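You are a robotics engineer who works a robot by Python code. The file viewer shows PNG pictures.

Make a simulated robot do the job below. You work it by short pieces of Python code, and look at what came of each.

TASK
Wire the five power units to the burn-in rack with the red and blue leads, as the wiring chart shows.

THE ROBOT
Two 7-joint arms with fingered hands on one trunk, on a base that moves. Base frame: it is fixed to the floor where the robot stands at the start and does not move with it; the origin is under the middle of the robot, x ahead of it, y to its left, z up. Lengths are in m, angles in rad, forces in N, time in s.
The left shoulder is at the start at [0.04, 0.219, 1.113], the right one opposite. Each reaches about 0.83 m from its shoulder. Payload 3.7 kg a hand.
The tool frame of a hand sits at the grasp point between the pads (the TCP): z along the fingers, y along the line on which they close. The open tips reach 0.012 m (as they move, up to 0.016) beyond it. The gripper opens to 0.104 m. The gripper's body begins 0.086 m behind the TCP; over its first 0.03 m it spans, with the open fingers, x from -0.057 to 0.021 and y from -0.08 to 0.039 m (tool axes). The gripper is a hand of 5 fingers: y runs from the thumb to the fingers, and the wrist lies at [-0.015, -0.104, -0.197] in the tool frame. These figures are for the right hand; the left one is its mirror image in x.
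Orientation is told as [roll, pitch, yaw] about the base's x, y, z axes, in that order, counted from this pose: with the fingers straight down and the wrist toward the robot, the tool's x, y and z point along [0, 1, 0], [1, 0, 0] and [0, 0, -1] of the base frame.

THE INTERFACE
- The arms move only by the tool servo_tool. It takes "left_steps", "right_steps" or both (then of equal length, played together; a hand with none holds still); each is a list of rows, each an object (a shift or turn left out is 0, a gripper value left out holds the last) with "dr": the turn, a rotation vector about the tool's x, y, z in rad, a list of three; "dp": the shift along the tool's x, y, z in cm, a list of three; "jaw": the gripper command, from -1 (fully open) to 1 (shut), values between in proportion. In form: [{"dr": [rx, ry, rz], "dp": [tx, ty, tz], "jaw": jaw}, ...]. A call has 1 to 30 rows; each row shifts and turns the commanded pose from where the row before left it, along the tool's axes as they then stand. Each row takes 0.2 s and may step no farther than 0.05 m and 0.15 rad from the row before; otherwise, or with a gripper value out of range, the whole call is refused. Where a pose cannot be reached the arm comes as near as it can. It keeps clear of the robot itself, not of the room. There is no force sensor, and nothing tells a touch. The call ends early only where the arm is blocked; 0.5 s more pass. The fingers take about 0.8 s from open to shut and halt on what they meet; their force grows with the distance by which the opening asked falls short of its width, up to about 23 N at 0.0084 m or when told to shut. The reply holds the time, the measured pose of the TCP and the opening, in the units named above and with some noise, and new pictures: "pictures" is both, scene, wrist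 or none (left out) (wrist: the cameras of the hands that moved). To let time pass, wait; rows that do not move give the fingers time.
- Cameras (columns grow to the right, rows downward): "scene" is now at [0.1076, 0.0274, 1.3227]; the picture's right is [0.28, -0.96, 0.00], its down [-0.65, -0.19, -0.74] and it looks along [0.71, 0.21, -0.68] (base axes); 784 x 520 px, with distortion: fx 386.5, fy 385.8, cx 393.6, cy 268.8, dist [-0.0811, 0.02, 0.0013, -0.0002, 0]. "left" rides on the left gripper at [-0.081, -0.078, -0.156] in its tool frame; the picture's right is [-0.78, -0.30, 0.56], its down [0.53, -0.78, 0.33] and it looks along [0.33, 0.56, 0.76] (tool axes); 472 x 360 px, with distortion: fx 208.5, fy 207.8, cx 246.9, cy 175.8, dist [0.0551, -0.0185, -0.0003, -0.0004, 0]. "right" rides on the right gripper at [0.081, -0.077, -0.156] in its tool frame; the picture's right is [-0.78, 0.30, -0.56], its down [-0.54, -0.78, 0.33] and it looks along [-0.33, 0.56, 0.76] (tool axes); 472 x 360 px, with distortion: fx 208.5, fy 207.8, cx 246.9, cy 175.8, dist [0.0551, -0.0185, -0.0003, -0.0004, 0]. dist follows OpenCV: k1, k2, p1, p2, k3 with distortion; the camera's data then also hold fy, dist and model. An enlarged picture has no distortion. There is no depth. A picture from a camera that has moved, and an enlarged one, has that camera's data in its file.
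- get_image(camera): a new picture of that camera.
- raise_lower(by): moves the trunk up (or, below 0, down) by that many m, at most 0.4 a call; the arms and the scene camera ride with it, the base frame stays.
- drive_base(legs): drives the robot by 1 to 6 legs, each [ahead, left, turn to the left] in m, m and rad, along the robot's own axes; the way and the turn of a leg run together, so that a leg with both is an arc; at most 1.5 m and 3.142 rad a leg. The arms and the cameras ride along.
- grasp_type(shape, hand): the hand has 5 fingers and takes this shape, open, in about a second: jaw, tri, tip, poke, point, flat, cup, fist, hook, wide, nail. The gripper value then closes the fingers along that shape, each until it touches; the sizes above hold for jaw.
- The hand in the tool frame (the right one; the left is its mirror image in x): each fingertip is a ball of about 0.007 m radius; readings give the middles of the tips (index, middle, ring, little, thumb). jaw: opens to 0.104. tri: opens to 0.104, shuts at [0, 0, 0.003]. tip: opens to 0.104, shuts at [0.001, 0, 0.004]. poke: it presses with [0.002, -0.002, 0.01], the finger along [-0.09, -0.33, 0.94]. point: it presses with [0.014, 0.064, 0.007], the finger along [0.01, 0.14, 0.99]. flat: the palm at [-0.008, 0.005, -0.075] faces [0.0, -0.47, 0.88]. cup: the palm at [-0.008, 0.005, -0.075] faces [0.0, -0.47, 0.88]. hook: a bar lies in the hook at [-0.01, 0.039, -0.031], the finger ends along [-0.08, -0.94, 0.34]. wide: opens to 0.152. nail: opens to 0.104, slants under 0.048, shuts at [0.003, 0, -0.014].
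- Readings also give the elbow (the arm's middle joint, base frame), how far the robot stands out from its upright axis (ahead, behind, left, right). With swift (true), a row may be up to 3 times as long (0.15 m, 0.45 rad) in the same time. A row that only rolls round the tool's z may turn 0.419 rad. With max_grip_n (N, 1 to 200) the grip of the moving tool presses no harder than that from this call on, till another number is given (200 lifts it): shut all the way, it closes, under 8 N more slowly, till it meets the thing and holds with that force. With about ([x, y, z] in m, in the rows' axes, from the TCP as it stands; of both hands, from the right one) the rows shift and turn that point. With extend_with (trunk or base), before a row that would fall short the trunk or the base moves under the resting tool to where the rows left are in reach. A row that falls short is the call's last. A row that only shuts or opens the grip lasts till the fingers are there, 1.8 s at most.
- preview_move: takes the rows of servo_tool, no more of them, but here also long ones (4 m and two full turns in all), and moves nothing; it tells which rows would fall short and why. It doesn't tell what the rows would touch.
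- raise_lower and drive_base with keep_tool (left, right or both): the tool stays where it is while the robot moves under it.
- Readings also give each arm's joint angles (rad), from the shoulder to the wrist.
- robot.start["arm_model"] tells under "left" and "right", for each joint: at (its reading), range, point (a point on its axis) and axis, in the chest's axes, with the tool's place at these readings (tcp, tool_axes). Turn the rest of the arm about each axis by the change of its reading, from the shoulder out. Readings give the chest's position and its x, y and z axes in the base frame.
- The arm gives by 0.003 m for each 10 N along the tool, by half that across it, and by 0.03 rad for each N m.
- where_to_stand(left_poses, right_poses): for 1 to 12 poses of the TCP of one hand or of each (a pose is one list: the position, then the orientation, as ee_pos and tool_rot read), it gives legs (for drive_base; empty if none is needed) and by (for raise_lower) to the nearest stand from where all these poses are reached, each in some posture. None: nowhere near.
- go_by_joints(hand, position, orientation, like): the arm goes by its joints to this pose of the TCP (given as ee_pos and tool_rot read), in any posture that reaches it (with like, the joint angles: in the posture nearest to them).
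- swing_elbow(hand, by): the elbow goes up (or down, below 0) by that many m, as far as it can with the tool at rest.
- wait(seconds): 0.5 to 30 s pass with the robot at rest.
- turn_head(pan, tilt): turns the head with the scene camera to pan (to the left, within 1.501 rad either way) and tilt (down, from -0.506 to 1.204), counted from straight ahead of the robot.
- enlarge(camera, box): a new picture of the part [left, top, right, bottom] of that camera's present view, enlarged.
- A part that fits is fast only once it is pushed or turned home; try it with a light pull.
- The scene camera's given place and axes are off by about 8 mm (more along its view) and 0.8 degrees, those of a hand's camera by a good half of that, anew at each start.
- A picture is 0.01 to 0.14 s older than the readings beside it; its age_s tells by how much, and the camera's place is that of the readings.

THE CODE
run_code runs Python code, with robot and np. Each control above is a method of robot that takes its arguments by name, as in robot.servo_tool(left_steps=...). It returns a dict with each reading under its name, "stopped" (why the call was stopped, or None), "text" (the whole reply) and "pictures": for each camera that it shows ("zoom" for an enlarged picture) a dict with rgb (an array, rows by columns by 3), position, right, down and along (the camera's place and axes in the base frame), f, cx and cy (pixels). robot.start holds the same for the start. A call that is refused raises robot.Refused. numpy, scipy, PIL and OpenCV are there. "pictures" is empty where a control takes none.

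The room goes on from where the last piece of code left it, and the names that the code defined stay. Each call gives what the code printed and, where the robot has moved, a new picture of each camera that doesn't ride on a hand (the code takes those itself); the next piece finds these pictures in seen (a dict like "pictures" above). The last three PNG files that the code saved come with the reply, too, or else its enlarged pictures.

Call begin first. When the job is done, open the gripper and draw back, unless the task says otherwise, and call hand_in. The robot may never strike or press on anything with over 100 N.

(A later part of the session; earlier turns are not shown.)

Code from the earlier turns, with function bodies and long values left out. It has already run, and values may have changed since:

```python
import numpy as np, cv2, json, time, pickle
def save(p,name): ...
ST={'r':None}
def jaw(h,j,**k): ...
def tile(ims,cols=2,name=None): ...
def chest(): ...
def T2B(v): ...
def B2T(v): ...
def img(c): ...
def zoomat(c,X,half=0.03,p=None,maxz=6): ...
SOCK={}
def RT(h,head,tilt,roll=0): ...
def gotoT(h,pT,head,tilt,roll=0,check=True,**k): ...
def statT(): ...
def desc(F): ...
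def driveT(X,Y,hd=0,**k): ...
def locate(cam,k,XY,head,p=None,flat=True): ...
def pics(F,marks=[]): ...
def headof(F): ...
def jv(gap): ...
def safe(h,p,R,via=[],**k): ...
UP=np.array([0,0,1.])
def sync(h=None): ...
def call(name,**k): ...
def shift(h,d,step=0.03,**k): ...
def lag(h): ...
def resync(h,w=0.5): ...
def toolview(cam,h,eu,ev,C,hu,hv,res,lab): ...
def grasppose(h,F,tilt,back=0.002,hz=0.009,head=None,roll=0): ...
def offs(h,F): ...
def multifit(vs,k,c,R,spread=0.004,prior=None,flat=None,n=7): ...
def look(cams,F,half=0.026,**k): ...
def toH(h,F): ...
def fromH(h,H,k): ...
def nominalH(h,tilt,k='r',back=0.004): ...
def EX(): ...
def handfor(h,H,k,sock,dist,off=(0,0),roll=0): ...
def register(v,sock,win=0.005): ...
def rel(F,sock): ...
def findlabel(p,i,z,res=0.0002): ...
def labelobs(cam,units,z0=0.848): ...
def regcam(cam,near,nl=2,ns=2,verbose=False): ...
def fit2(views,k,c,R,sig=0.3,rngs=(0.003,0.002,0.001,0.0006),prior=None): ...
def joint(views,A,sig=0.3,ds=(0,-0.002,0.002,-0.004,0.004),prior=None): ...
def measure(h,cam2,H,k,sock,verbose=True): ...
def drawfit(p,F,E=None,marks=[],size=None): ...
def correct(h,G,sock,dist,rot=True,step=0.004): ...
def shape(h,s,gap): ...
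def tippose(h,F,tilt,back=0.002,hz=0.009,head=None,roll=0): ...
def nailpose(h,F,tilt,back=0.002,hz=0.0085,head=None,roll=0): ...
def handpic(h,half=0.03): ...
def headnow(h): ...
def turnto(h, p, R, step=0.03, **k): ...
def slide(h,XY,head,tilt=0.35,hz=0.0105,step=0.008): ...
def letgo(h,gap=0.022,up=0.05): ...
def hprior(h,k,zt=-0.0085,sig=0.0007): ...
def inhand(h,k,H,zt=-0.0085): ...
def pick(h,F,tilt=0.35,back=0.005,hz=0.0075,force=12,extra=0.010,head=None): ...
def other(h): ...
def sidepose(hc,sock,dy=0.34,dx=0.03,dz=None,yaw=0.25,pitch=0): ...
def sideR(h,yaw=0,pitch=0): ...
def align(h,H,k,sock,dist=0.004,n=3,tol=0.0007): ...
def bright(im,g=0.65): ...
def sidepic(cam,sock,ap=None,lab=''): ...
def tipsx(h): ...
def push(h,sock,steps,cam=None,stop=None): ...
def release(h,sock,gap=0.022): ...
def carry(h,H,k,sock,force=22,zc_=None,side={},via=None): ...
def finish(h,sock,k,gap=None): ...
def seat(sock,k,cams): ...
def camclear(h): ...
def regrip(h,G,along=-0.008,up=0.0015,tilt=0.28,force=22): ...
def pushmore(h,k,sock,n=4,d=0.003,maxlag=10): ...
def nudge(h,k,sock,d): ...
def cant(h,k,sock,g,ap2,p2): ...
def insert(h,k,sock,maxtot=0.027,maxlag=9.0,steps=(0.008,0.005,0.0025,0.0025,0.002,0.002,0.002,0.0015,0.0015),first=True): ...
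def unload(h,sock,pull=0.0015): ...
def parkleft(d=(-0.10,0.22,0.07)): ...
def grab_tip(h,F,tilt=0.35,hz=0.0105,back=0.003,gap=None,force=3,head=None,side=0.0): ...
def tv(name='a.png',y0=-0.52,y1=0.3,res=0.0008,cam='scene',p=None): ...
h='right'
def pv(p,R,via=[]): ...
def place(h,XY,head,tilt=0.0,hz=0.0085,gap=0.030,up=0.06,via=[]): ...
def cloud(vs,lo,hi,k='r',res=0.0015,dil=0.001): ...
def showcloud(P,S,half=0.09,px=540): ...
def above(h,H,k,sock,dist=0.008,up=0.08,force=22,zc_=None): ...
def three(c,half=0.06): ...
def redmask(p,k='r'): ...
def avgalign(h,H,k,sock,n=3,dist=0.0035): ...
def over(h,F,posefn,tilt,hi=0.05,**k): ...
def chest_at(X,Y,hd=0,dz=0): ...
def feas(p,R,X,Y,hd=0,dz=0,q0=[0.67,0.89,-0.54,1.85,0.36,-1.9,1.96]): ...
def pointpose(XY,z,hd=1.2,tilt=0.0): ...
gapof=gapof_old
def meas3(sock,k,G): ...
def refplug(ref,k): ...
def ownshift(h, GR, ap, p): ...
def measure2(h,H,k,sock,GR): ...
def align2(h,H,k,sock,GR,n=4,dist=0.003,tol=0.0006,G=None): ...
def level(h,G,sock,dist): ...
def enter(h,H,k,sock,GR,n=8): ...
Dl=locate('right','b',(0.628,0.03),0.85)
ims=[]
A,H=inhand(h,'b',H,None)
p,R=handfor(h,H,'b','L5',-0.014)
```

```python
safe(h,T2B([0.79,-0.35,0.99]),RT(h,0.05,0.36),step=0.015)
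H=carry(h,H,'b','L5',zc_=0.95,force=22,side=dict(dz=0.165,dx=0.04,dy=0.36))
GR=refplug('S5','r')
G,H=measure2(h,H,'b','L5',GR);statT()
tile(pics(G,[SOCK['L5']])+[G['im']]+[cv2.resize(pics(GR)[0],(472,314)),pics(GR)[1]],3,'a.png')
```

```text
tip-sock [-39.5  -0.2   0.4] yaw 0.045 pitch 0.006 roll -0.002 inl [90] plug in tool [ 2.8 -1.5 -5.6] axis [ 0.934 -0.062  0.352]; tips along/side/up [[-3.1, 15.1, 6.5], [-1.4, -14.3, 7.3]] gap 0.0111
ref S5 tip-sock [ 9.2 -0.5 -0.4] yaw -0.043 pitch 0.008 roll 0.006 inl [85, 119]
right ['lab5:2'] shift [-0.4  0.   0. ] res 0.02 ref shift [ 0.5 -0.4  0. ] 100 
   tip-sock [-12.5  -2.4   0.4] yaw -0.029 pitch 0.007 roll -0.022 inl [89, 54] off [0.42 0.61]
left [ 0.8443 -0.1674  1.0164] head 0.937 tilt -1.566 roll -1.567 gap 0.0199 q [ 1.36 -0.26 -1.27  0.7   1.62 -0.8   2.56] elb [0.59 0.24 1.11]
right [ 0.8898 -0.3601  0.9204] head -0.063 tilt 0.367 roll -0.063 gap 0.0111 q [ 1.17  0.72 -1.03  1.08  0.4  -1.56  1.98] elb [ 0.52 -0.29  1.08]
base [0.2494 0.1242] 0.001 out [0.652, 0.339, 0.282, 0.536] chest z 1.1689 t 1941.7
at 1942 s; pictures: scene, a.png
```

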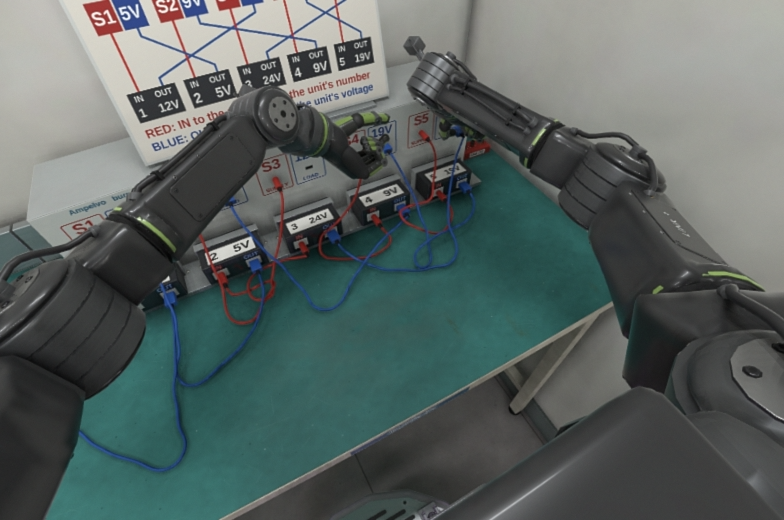

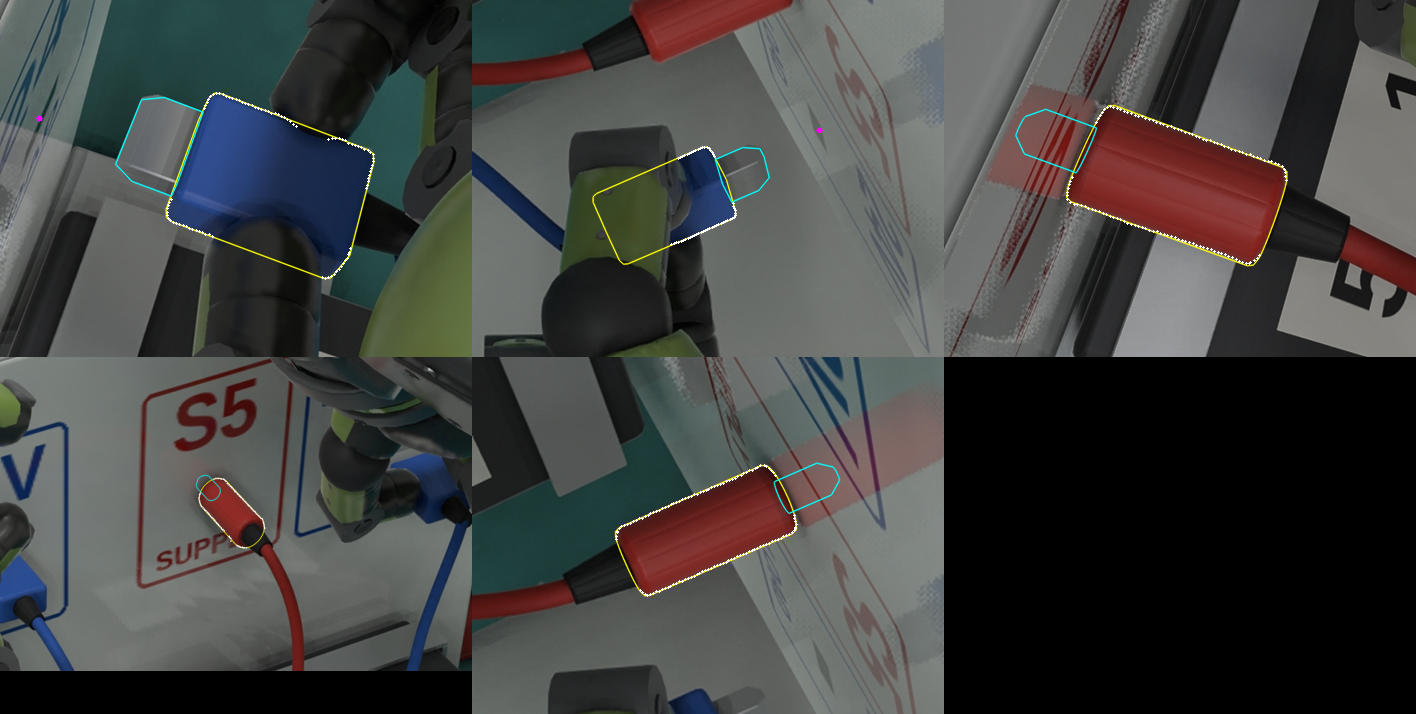

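```python
level(h,G,'L5',0.004);resync(h,0.5)
ok,G,H=enter(h,H,'b','L5',GR);print(ok,lag(h))
ap,sh,p,i=regcam('left',SOCK['L5'],nl=1,ns=0);im=sidepic('left','L5',ap);print(gapof(im,'b'),tipsx(h))
tile(pics(G,[SOCK['L5']])+[im],3,'a.png')
```

```text
right ['lab5:2'] shift [ 0.5 -0.  -0. ] res 0.03 ref shift [ 0.7 -0.5  0. ] 116 
   tip-sock [-3.9 -0.4 -0.2] yaw -0.036 pitch -0.007 roll -0.009 inl [87, 48] off [0.83 0.97]
right ['lab5:2'] shift [-0.2  0.   0. ] res 0.02 ref shift [ 0.6 -0.3  0. ] 121 
   tip-sock [-1.5  0.5  0.9] yaw -0.034 pitch -0.004 roll -0.004 inl [85, 47] off [0.51 0.3 ]
right ['lab5:2'] shift [ 0.5 -0.  -0.1] res 0.02 ref shift [ 0.8 -1.7  0. ] 119 
   tip-sock [-0.7  0.  -1.1] yaw -0.037 pitch -0.007 roll -0.005 inl [86, 48] off [0.83 0.64]
right ['lab5:2'] shift [ 0.8  0.  -0.3] res 0.06 ref shift [ 0.6 -0.3  0. ] 118 
   tip-sock [-0.9 -0.1  0.8] yaw -0.035 pitch -0.005 roll -0.003 inl [87, 47] off [0.29 0.21]
right ['lab5:2'] shift [ 0.8  0.  -0.3] res 0.06 ref shift [ 0.7 -0.8  0. ] 120 
   tip-sock [-1.   0.6 -0.1] yaw -0.038 pitch -0.009 roll -0.004 inl [86, 48] off [0.43 0.04]
right ['lab5:2'] shift [-0.6  0.   0.1] res 0.01 ref shift [ 1.5 -0.2  0. ] 104 
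   tip-sock [ 1.8  0.1 -1. ] yaw -0.011 pitch -0.035 roll 0.007 inl [86, 45] off [0.64 0.63]
True [ 1.3 -0.1  0.7 -8.2  3.8  1.9]
5.75 [[2.7, 13.0, -11.6], [1.6, -14.8, -14.9]]
at 1949 s; pictures: scene, a.png
```

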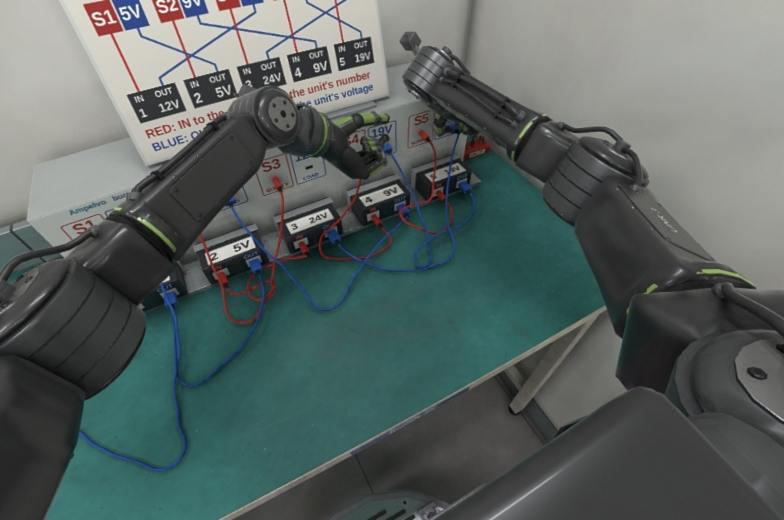

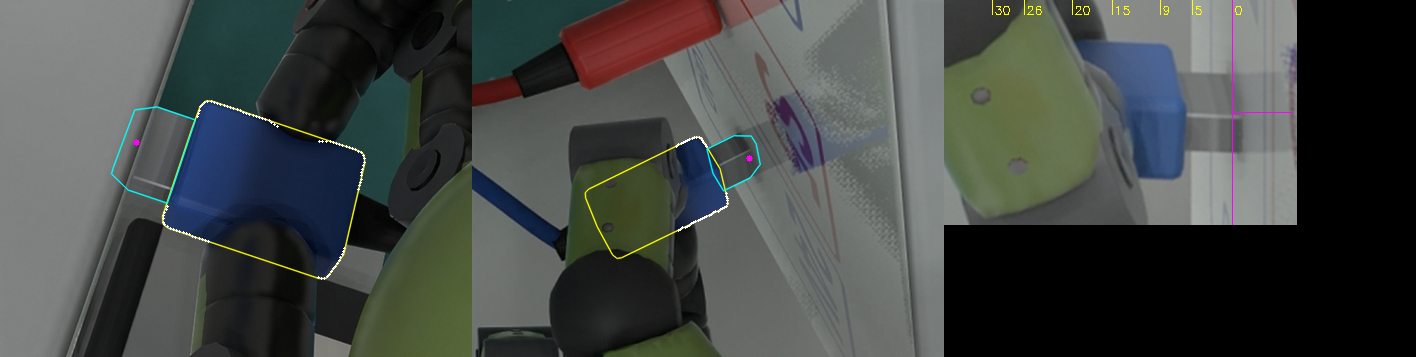

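```python
ok,ims2=insert(h,'b','L5',steps=(0.004,0.0025,0.0025,0.002,0.002,0.002,0.0015,0.0015),first=False,maxtot=0.018);print(ok);tile(ims2+[handpic(h)],2,'a.png');print(tipsx(h))
```

```text
tot 4.0 lag [ 2.9  0.  -1.2] gap 3.875 f 0.0103 yaw 0.001 pitch -0.031 inl [41, 85]
tot 6.5 lag [ 5.  -0.2  0.1] gap 3.375 f 0.0104 yaw -0.005 pitch -0.006 inl [39, 85]
tot 9.0 lag [3.5 0.1 2.1] gap 0.5 f 0.0104 
tot 11.0 lag [4.  2.3 0.6] gap -0.5 f 0.0104 
True
[[3.5, 11.6, -13.0], [2.7, -14.8, -15.5]]
at 1955 s; pictures: scene, a.png
```

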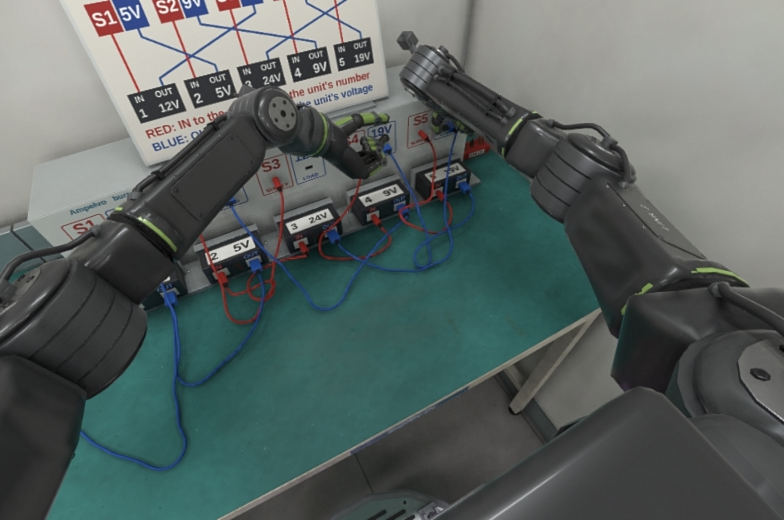

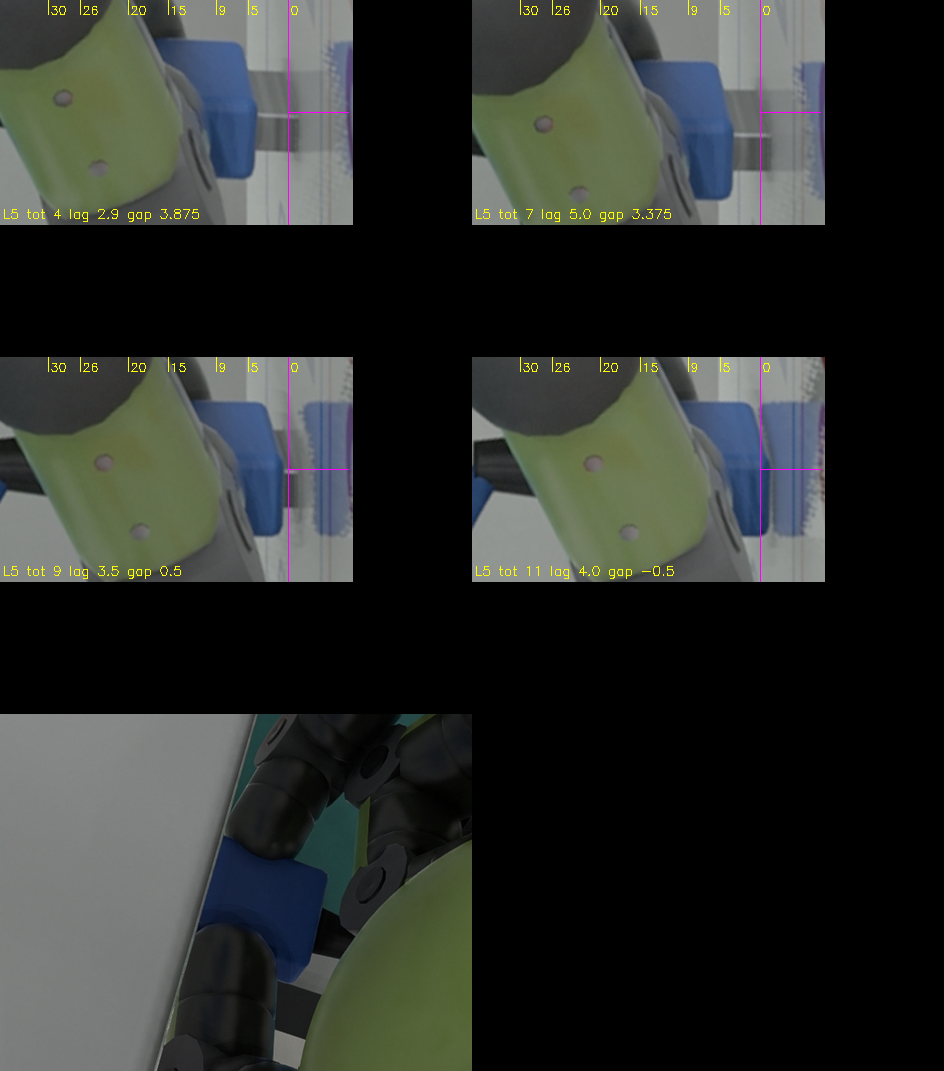

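```python
shift(h,T2B([0.0005,-0.001,0]))
ims=finish(h,'L5','b',gap=0.024)
shift(h,T2B([-0.05,0,0.0]));safe('left',*sidepose('left','O5',dz=0.27,dy=0.38));call('wait',seconds=0.5)
G5=seat('O5','b',['left','right']);ims+=pics(G5)
tile(ims,2,'a.png')
```

```text
pull [-1.8 -1.   1.4]
open 0.0241
L5 front gap mm -0.12 tip-sock [ 9.1 -1.2 -0.6] yaw -0.013 pitch -0.009 roll 0.028 inl [126, 133]
O5 front gap mm 0.83 tip-sock [ 8.1 -1.5 -0.9] yaw -0.076 pitch 0.004 roll 0.008 inl [96, 134]
at 1966 s; pictures: scene, a.png
```

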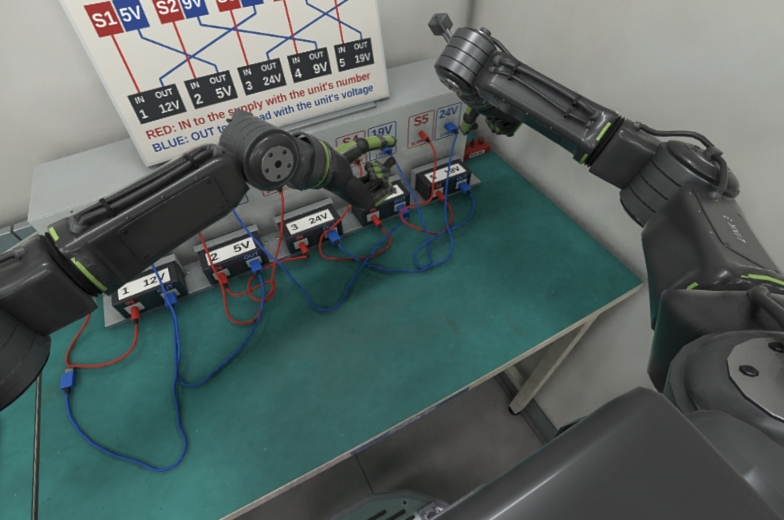

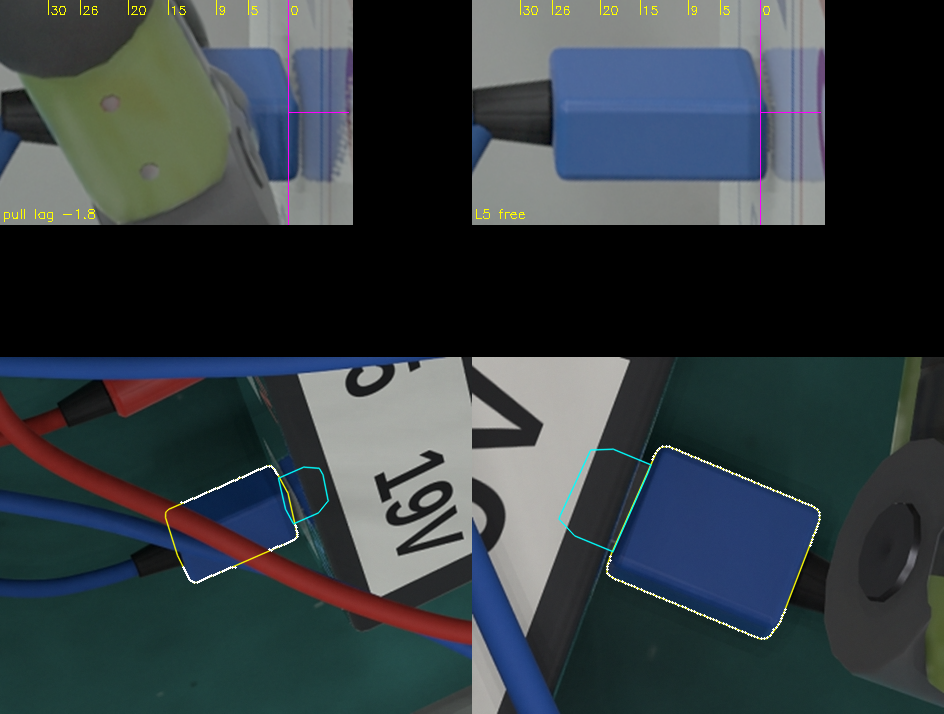

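```python
shape(h,'tip',0.028)
R=RT(h,0,0.28)
def tp(P): return T2B(P)-R@np.array([0.001,0,0.0038])
cT=B2T(G5['c']);print(cT)
safe(h,tp([0.79,-0.405,0.95]),R,step=0.015);safe(h,tp([0.80,-0.405,0.86]),R,step=0.015);statT()
safe(h,tp([0.815,cT[1],0.852]),R,step=0.008);safe(h,tp([cT[0]-0.005,cT[1],0.848]),R,step=0.006);call('wait',seconds=0.5);resync(h,0.6)
c=G5['c'];tile([zoomat('left',c+UP*0.01,0.05),zoomat('right',c,0.04),img('right'),cv2.resize(zoomat('scene',c+UP*0.03,0.09)['rgb'],(543,360))],2,'a.png');print(lag(h))
```

```text
[ 0.8367 -0.3547  0.8271]
left [ 0.7783 -0.1469  1.0208] head -1.979 tilt 1.574 roll -1.566 gap 0.0199 q [ 1.4  -0.02 -1.47  1.24  1.47 -0.69  3.03] elb [0.6  0.31 1.12]
right [ 0.7968 -0.4055  0.863 ] head 0.001 tilt 0.278 roll -0.004 gap 0.0279 q [ 0.94  1.02 -1.01  1.38  0.56 -1.48  1.99] elb [ 0.44 -0.36  1.07]
base [0.2494 0.1242] 0.001 out [0.561, 0.339, 0.271, 0.575] chest z 1.1684 t 1972.0
[ 0.7  0.8  0.2  1.6 -0.8 -0.3]
at 1975 s; pictures: scene, a.png
```

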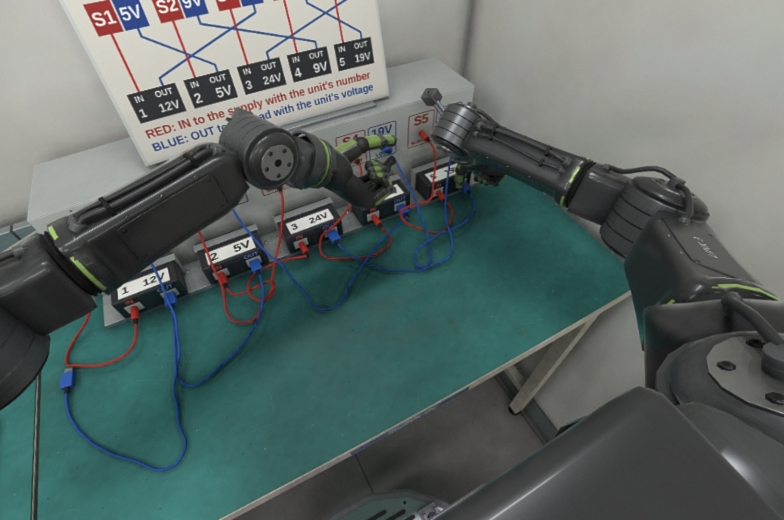

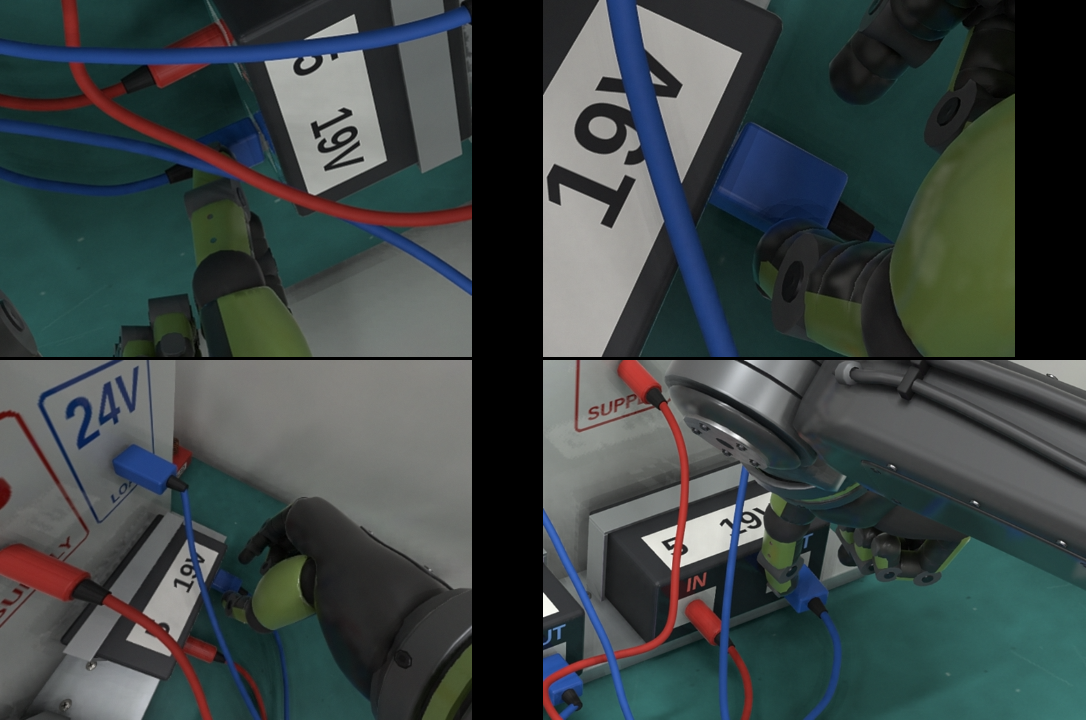

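```python
A=look([h],G5,spread=0.002,n=3,prior=lambda c,R:np.repeat([(c[2]-G5['c'][2])*1000],20)*0.2);print(desc(A))
a=B2T(A['c']);yaw=headof(A)
safe(h,tp([a[0]-0.0055,a[1]-0.0055*yaw,a[2]+0.0005]),R,step=0.005);call('wait',seconds=0.5);resync(h,0.7);print(lag(h))
jaw(h,1,max_grip_n=6);call('wait',seconds=0.5);jaw(h,1,max_grip_n=16);r=call('wait',seconds=0.5);print(r[h+'_finger_gap'],lag(h),tipsx(h))
ims=[handpic(h)]
for d in([0.002,-0.0012,0],[0.002,-0.0006,0],[0.0015,0,0]):
    shift(h,T2B(d));call('wait',seconds=0.5);B=look([h],A,spread=0.002,n=1,prior=lambda c,R:np.repeat([(c[2]-G5['c'][2])*1000],20)*0.2);print(lag(h)[:3],desc(B))
ims.append(handpic(h))
l=lag(h)/1000;shift(h,T2B([-max(l[0]-0.0012,0),-0.5*l[1],0]));call('wait',seconds=0.5)
jaw(h,jv(0.028),max_grip_n=12);call('wait',seconds=0.5)
shift(h,T2B([-0.003,0,0.02]),step=0.005);shift(h,T2B([-0.025,-0.015,0.015]),step=0.01);call('wait',seconds=0.5)
G5=seat('O5','b',['left','right']);tile(ims+pics(G5),2,'a.png')
```

```text
c [ 0.8359 -0.3533  0.8271] head -0.066 pitch(up) 0.018 roll 0.125 inl [93] rms [0.076]
[-0.4  0.2 -0.1  1.2 -0.6 -0.3]
0.0114 [-0.5 -1.5  1.   1.2 -0.6 -0.3] [[1.4, 13.4, 4.4], [-0.4, -14.2, 3.4]]
[ 2.9 -0.8  0. ] c [ 0.8344 -0.355   0.8272] head 0.005 pitch(up) 0.010 roll 0.077 inl [96] rms [0.071]
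[ 3.2 -1.6  2. ] c [ 0.8363 -0.356   0.8272] head 0.031 pitch(up) 0.032 roll 0.083 inl [89] rms [0.086]
[4.4 0.2 2.8] c [ 0.8355 -0.3566  0.8272] head 0.140 pitch(up) 0.170 roll -0.102 inl [83] rms [0.072]
O5 front gap mm 0.57 tip-sock [8.4 0.5 0.3] yaw 0.036 pitch 0.019 roll 0.025 inl [81, 135]
at 1989 s; pictures: scene, a.png
```

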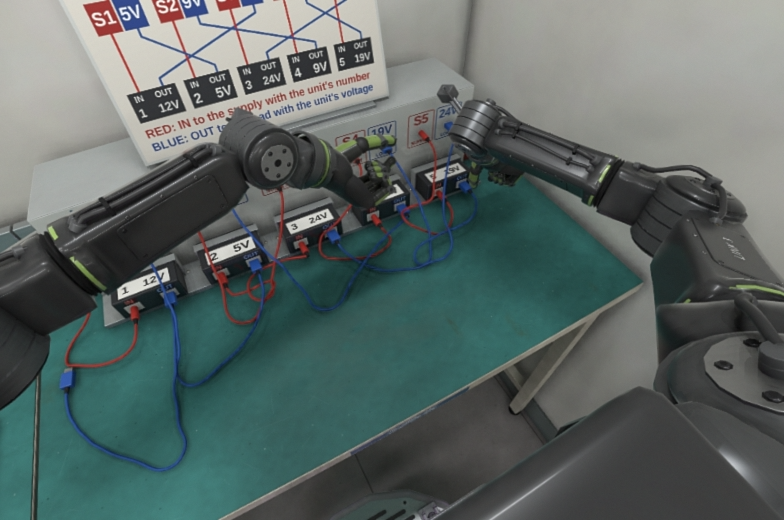

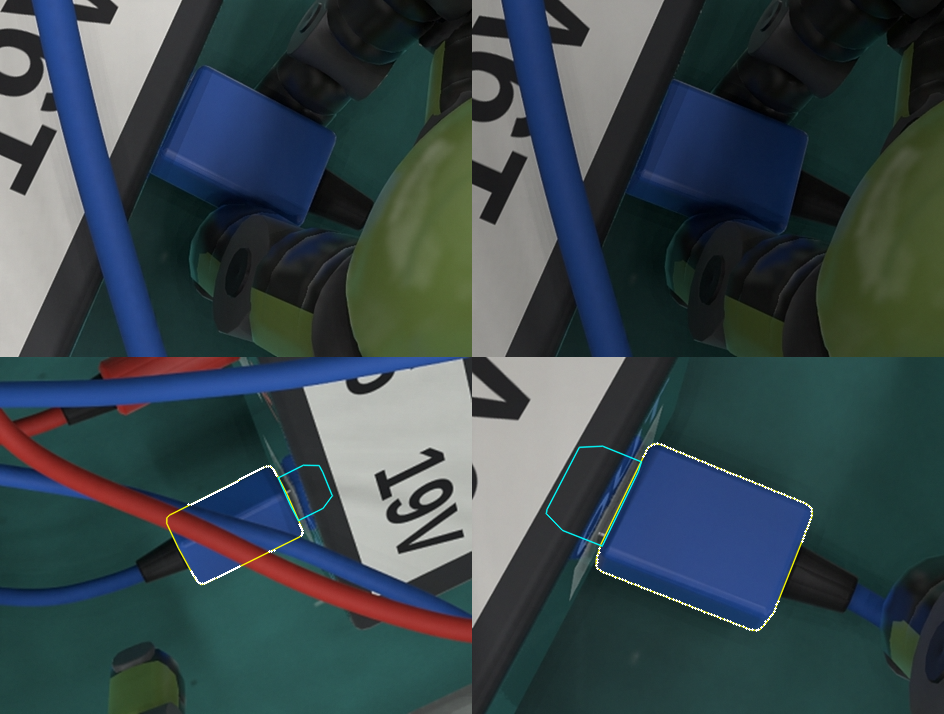

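```python
safe(h,tp([a[0]-0.0055,a[1]-0.002,0.848]),R,step=0.008);call('wait',seconds=0.5);resync(h,0.6)
pr=lambda c,R:np.repeat([(c[2]-0.8278)*1000],20)*0.2
A=look([h],G5,spread=0.002,n=3,prior=pr);print(desc(A));a2=B2T(A['c'])
safe(h,tp([a2[0]-0.0055,a2[1]+0.0003,0.8305]),R,step=0.005);call('wait',seconds=0.5);resync(h,0.5);print(lag(h))
jaw(h,1,max_grip_n=6);call('wait',seconds=0.5);jaw(h,1,max_grip_n=16);r=call('wait',seconds=0.5);print(r[h+'_finger_gap'],lag(h),tipsx(h))
ims=[handpic(h)]
for d in([0.002,0.0004,0],[0.002,0,0],[0.0015,0,0]):
    shift(h,T2B(d));call('wait',seconds=0.5);print(lag(h)[:3])
ims.append(handpic(h))
jaw(h,jv(0.028),max_grip_n=12);call('wait',seconds=0.5)
shift(h,T2B([-0.005,0,0.02]),step=0.005);shift(h,T2B([-0.028,-0.015,0.015]),step=0.01);call('wait',seconds=0.5)
G5=seat('O5','b',['left','right']);tile(ims+pics(G5),2,'a.png')
```

```text
c [ 0.836  -0.3569  0.828 ] head 0.021 pitch(up) -0.019 roll 0.108 inl [110] rms [0.073]
[ 0.7 -0.6  0.4 -2.5 -0.  -0.9]
0.0101 [ 0.4  0.4  0.6 -2.5  0.   2.1] [[2.0, 11.9, 5.5], [2.3, -15.3, 2.7]]
[ 1.3 -1.3 -0.1]
[2.4 0.5 1.4]
[2.8 1.8 1.3]
O5 front gap mm 0.44 tip-sock [8.5 0.2 0.2] yaw 0.029 pitch 0.035 roll 0.030 inl [81, 135]
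at 2005 s; pictures: scene, a.png
```

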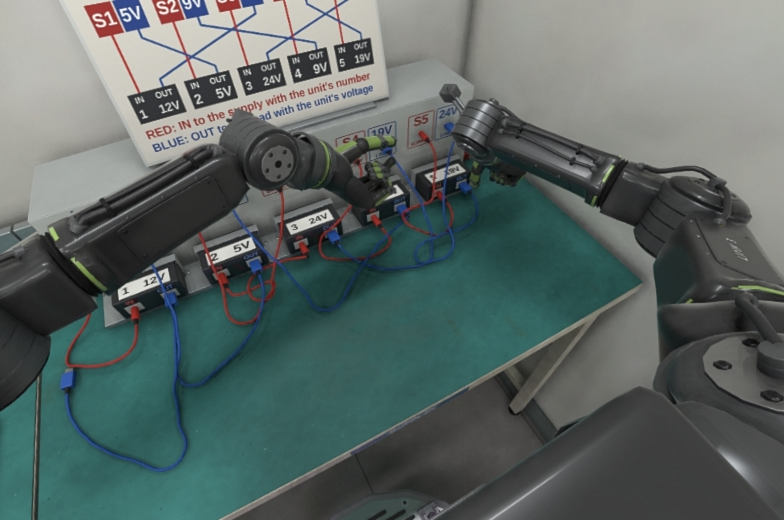

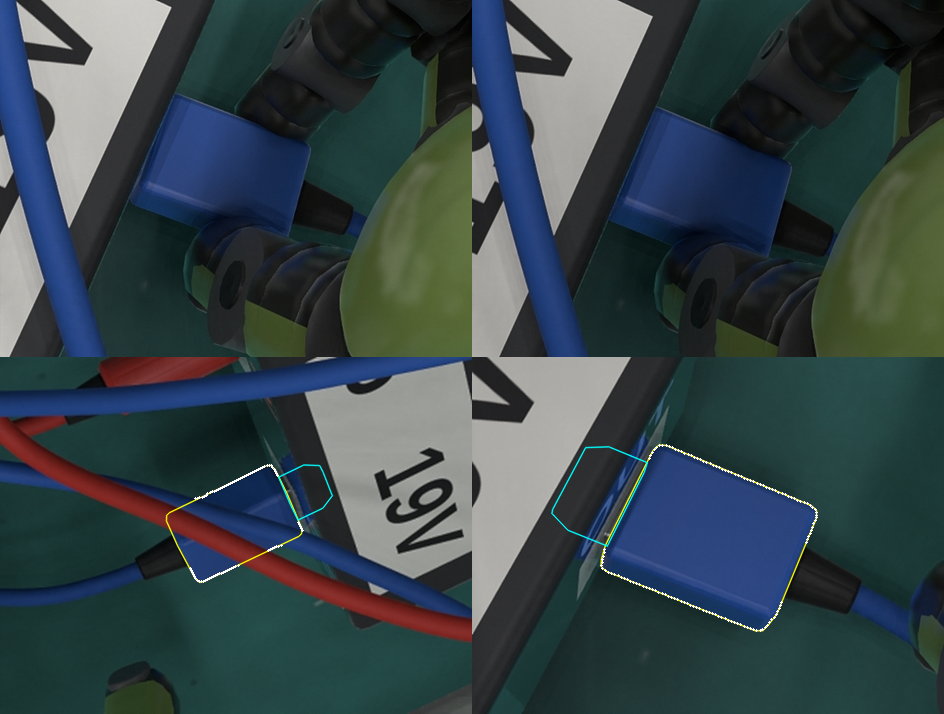

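```python
parkleft((-0.14,0.3,0.05))
shift(h,T2B([-0.02,-0.03,0.03]),step=0.012);shift(h,T2B([0,0,0.10]),step=0.02);a=img('right')
gotoT(h,[0.72,-0.32,1.05],0.5,0.3)
driveT(0.23,0.78);call('wait',seconds=0.5)
z=zoomat('scene',T2B([0.76,0.40,0.82]),0.10);save(z,'a.png');save(a,'b.png');statT()
FA=locate('scene','b',(0.783,0.43),0.0);print(desc(FA))
```

```text
!! goto err right [ 0.0012 -0.0007  0.0029] [ 0.0015  0.0013 -0.0029]
left [0.6283 0.8136 1.0714] head -1.913 tilt 1.573 roll -1.567 gap 0.0199 q [ 0.64  0.63 -0.39  2.3   1.42 -1.44  2.97] elb [0.46 1.18 0.97]
right [0.6988 0.3358 1.0468] head 0.479 tilt 0.299 roll -0.002 gap 0.0294 q [ 1.06  1.37 -0.79  2.01  0.93 -1.62  1.65] elb [0.34 0.26 1.15]
base [0.2359 0.7869] -0.025 out [0.496, 0.338, 0.472, 0.599] chest z 1.1712 t 2017.2
c [0.7811 0.4292 0.8046] head -0.112 pitch(up) 0.001 roll 0.002 inl [124] rms [0.076]
at 2017 s; pictures: scene, a.png, b.png
```

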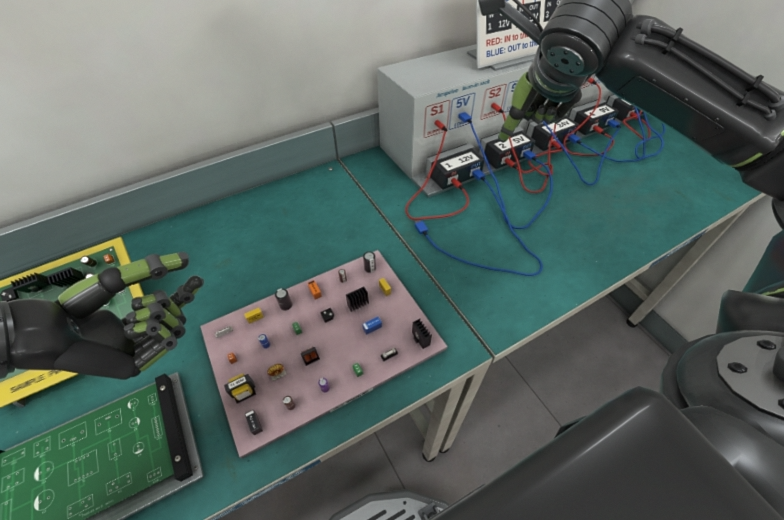

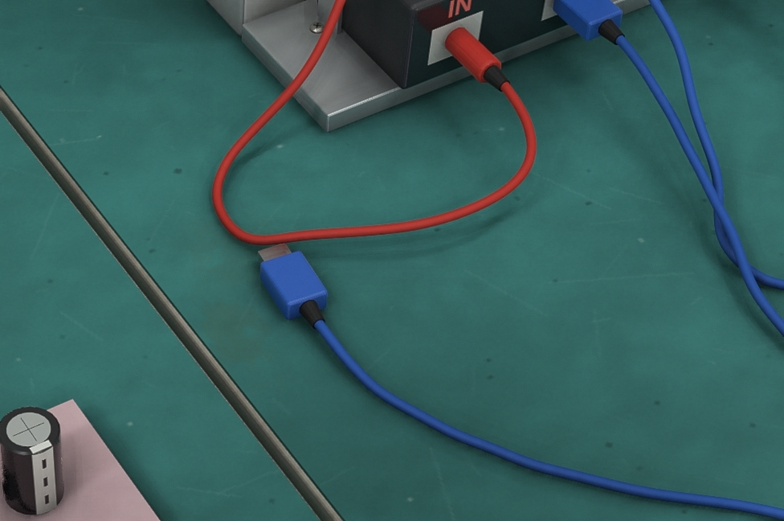

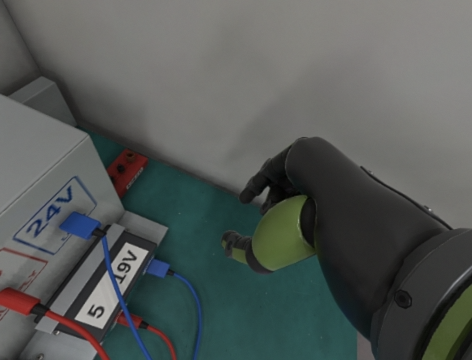

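```python
G=grab_tip(h,FA,tilt=0.3,gap=0.024,back=0.004)
ims=[handpic(h,0.04)]
slide(h,(0.728,0.405),0.15,0.3)
letgo(h,gap=0.04);ims.append(handpic(h,0.07))
FA=locate('right','b',(0.733,0.407),0.1);print(desc(FA))
tile(ims+[img('right')],3,'a.png')
```

```text
!! goto err right [ 0.0004 -0.003  -0.0014] [ 0.0012 -0.0029  0.0016]
tip grab gap 0.0149 [-1.1 -0.8 -0.1 -1.3 -2.9 -1.8]
slid gap 0.0121 [ 0.8 -0.2  1.5  5.1 -0.2  0.1]
c [0.7308 0.4053 0.8045] head 0.215 pitch(up) 0.001 roll 0.002 inl [101] rms [0.061]
at 2028 s; pictures: scene, a.png
```

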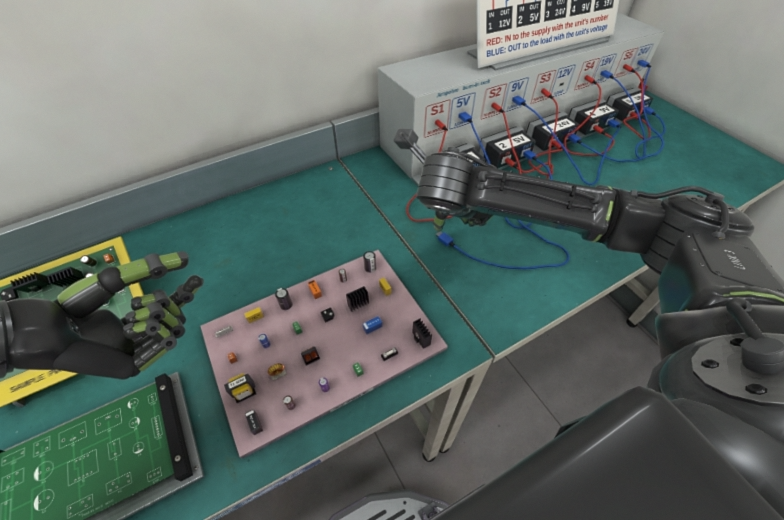

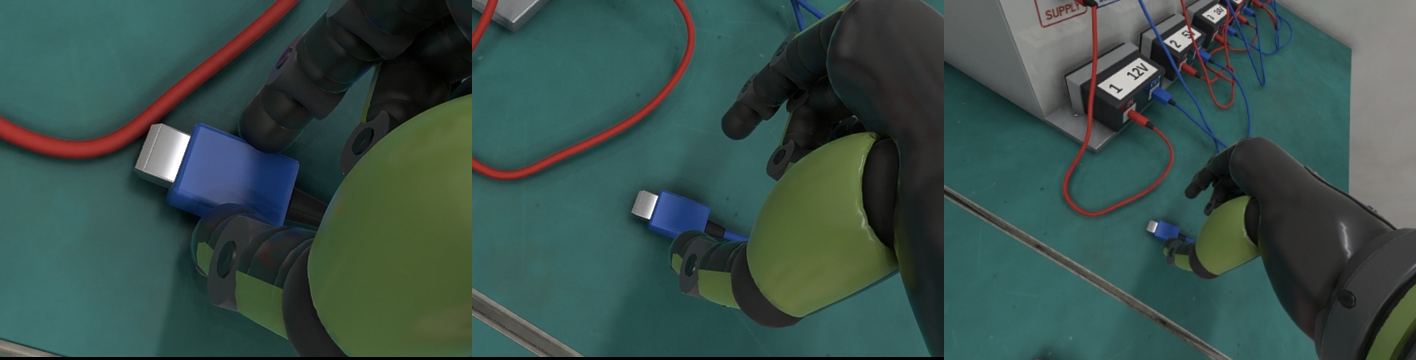

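```python
H,ims=pick(h,FA,tilt=0.37,back=0.006)
if H is not None:
    jaw(h,1,max_grip_n=20);shift(h,UP*0.06,step=0.015)
    safe(h,T2B([0.68,0.37,0.98]),RT(h,0.4,0.36),step=0.015)
    driveT(0.235,0.56);call('wait',seconds=0.5)
    ims.append(cv2.resize(zoomat('scene',T2B([0.70,0.2,0.88]),0.17)['rgb'],(543,360)));ims.append(zoomat('left',T2B([0.70,0.2,0.88]),0.17))
tile(ims,2,'a.png');statT()
```

```text
pick lag [-0.2  0.7 -2. ] gap 0.0125 0.0125
c [0.7316 0.4061 0.8268] head 0.217 pitch(up) 0.013 roll 0.084 inl [90] rms [0.069] plug in tool [ 5.6 -1.2 -7.8] axis [0.936 0.002 0.351]; tips along/side/up [[-4.8, 14.1, 4.3], [-4.5, -15.6, 5.3]] gap 0.0126
left [0.6291 0.5965 1.0718] head -1.988 tilt 1.573 roll -1.568 gap 0.0199 q [ 0.64  0.63 -0.39  2.3   1.42 -1.45  2.97] elb [0.45 0.96 0.97]
right [0.69   0.1525 0.981 ] head 0.423 tilt 0.362 roll -0.001 gap 0.0106 q [ 0.86  1.4  -0.84  2.18  0.77 -1.56  1.98] elb [0.34 0.03 1.14]
base [0.2372 0.5645] -0.004 out [0.473, 0.338, 0.472, 0.601] chest z 1.1703 t 2044.9
at 2045 s; pictures: scene, a.png
```

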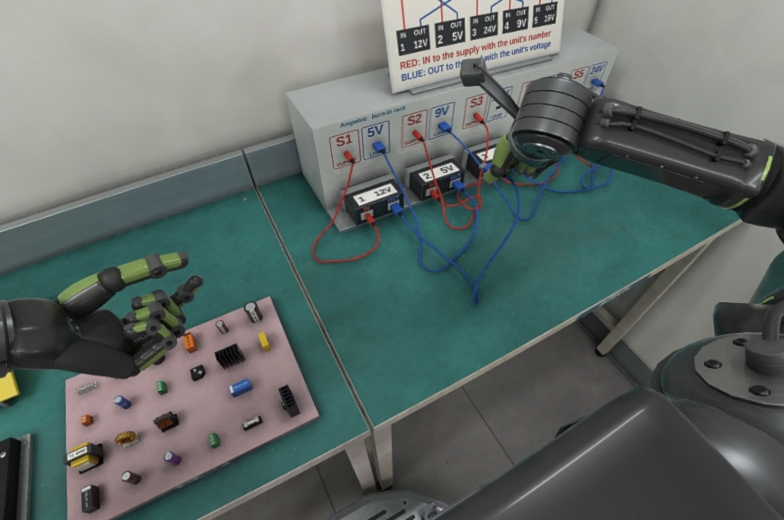

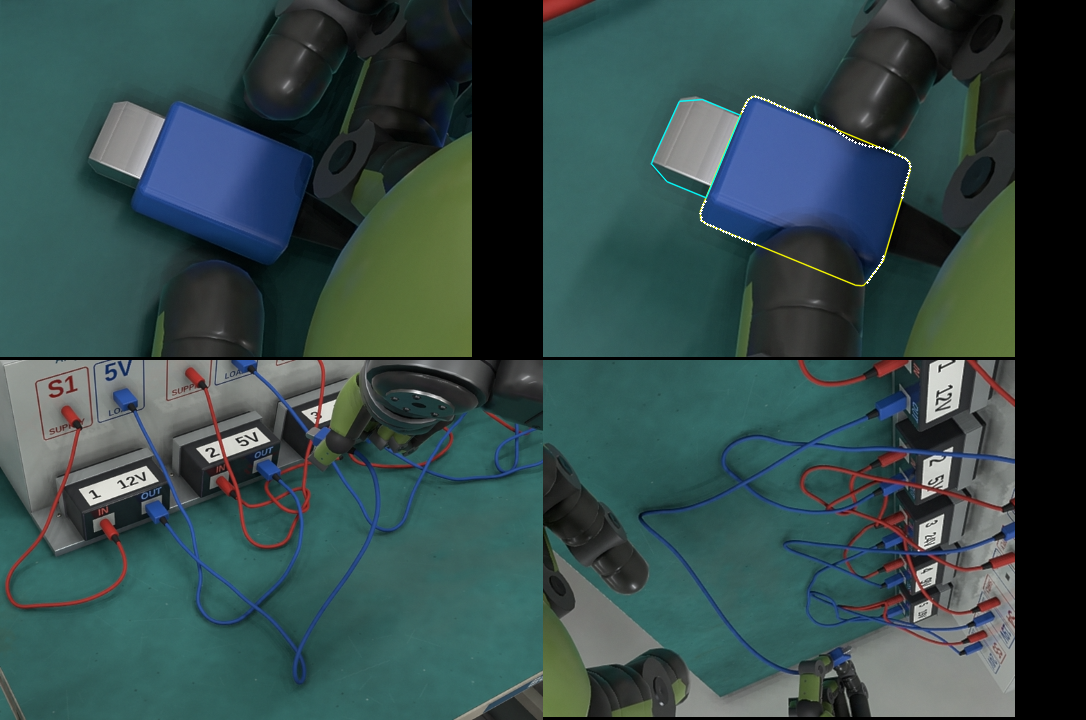

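```python
safe(h,T2B([0.75,0.16,0.99]),RT(h,0.15,0.36),step=0.015)
driveT(0.245,0.44);call('wait',seconds=0.5);ims=[zoomat('left',T2B([0.72,0.12,0.88]),0.17),handpic(h)];print(ST['r'][h+'_finger_gap'],lag(h))
driveT(0.25,0.335);call('wait',seconds=0.5);ims+=[zoomat('left',T2B([0.74,0.08,0.88]),0.17),handpic(h)];print(ST['r'][h+'_finger_gap'],lag(h))
tile(ims,2,'a.png');statT()
```

```text
0.0106 [-0.1 -0.5 -0.1  0.   0.   0. ]
0.0105 [-0.2 -0.4  0.   0.   0.   0. ]
left [0.6419 0.3678 1.0712] head -1.959 tilt 1.574 roll -1.567 gap 0.0199 q [ 0.64  0.63 -0.39  2.3   1.42 -1.45  2.97] elb [0.46 0.73 0.97]
right [ 0.7636 -0.0673  0.989 ] head 0.149 tilt 0.362 roll 0.004 gap 0.0105 q [ 1.01  1.05 -0.86  1.92  0.62 -1.88  2.05] elb [ 0.44 -0.15  1.09]
base [0.2485 0.3385] 0.003 out [0.523, 0.338, 0.472, 0.566] chest z 1.1714 t 2051.6
at 2052 s; pictures: scene, a.png
```

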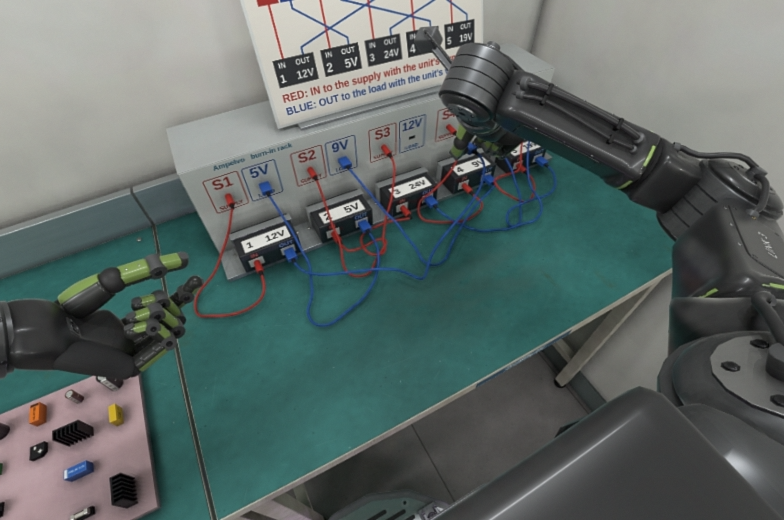

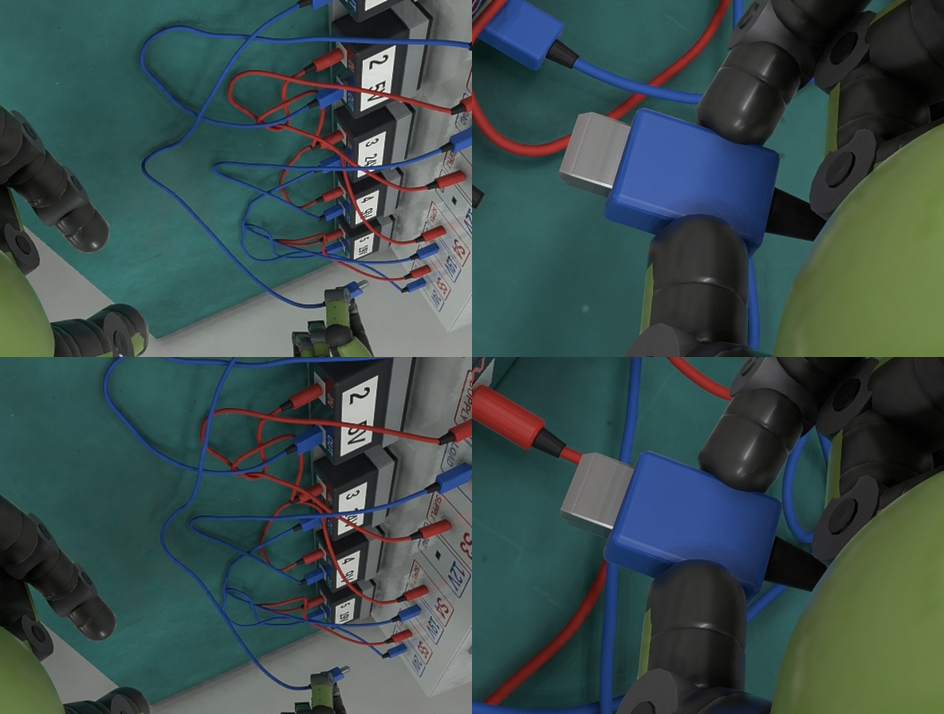

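```python
H=carry(h,H,'b','L3',zc_=0.955,force=22,side=dict(dz=0.165,dx=0.04,dy=0.35))
GR=refplug('S3','r')
G,H=measure2(h,H,'b','L3',GR);statT();print(camclear(h))
tile(pics(G,[SOCK['L3']])+[G['im']]+[cv2.resize(pics(GR)[0],(472,314)),pics(GR)[1]],3,'a.png')
```

```text
tip-sock [-39.3  -1.4  -0.4] yaw 0.005 pitch 0.020 roll -0.003 inl [85] plug in tool [ 5.9 -0.9 -7.5] axis [0.944 0.001 0.331]; tips along/side/up [[-4.4, 12.7, 4.6], [-4.4, -15.5, 5.8]] gap 0.0105
ref S3 tip-sock [ 8.1 -0.1  0. ] yaw -0.041 pitch 0.075 roll 0.012 inl [92, 103]
right ['lab3:2', 'lab4:2'] shift [ 1.5 -0.2  0.1] res 0.05 ref shift [0.7 0.6 0. ] 123 
   tip-sock [-12.2   2.1  -0.9] yaw 0.008 pitch 0.009 roll -0.051 inl [86, 69] off [0.45 0.15]
left [0.8472 0.1209 1.015 ] head -1.994 tilt 1.575 roll -1.566 gap 0.0199 q [ 1.11 -0.09 -0.87  1.05  1.21 -1.05  2.6 ] elb [0.58 0.51 1.05]
right [ 0.888  -0.0567  0.9187] head 0.004 tilt 0.341 roll -0.078 gap 0.0105 q [ 1.13  0.62 -1.03  1.22  0.34 -1.72  2.04] elb [ 0.54 -0.05  1.07]
base [0.2485 0.3385] 0.003 out [0.647, 0.335, 0.277, 0.469] chest z 1.1737 t 2059.1
54.4
at 2059 s; pictures: scene, a.png
```

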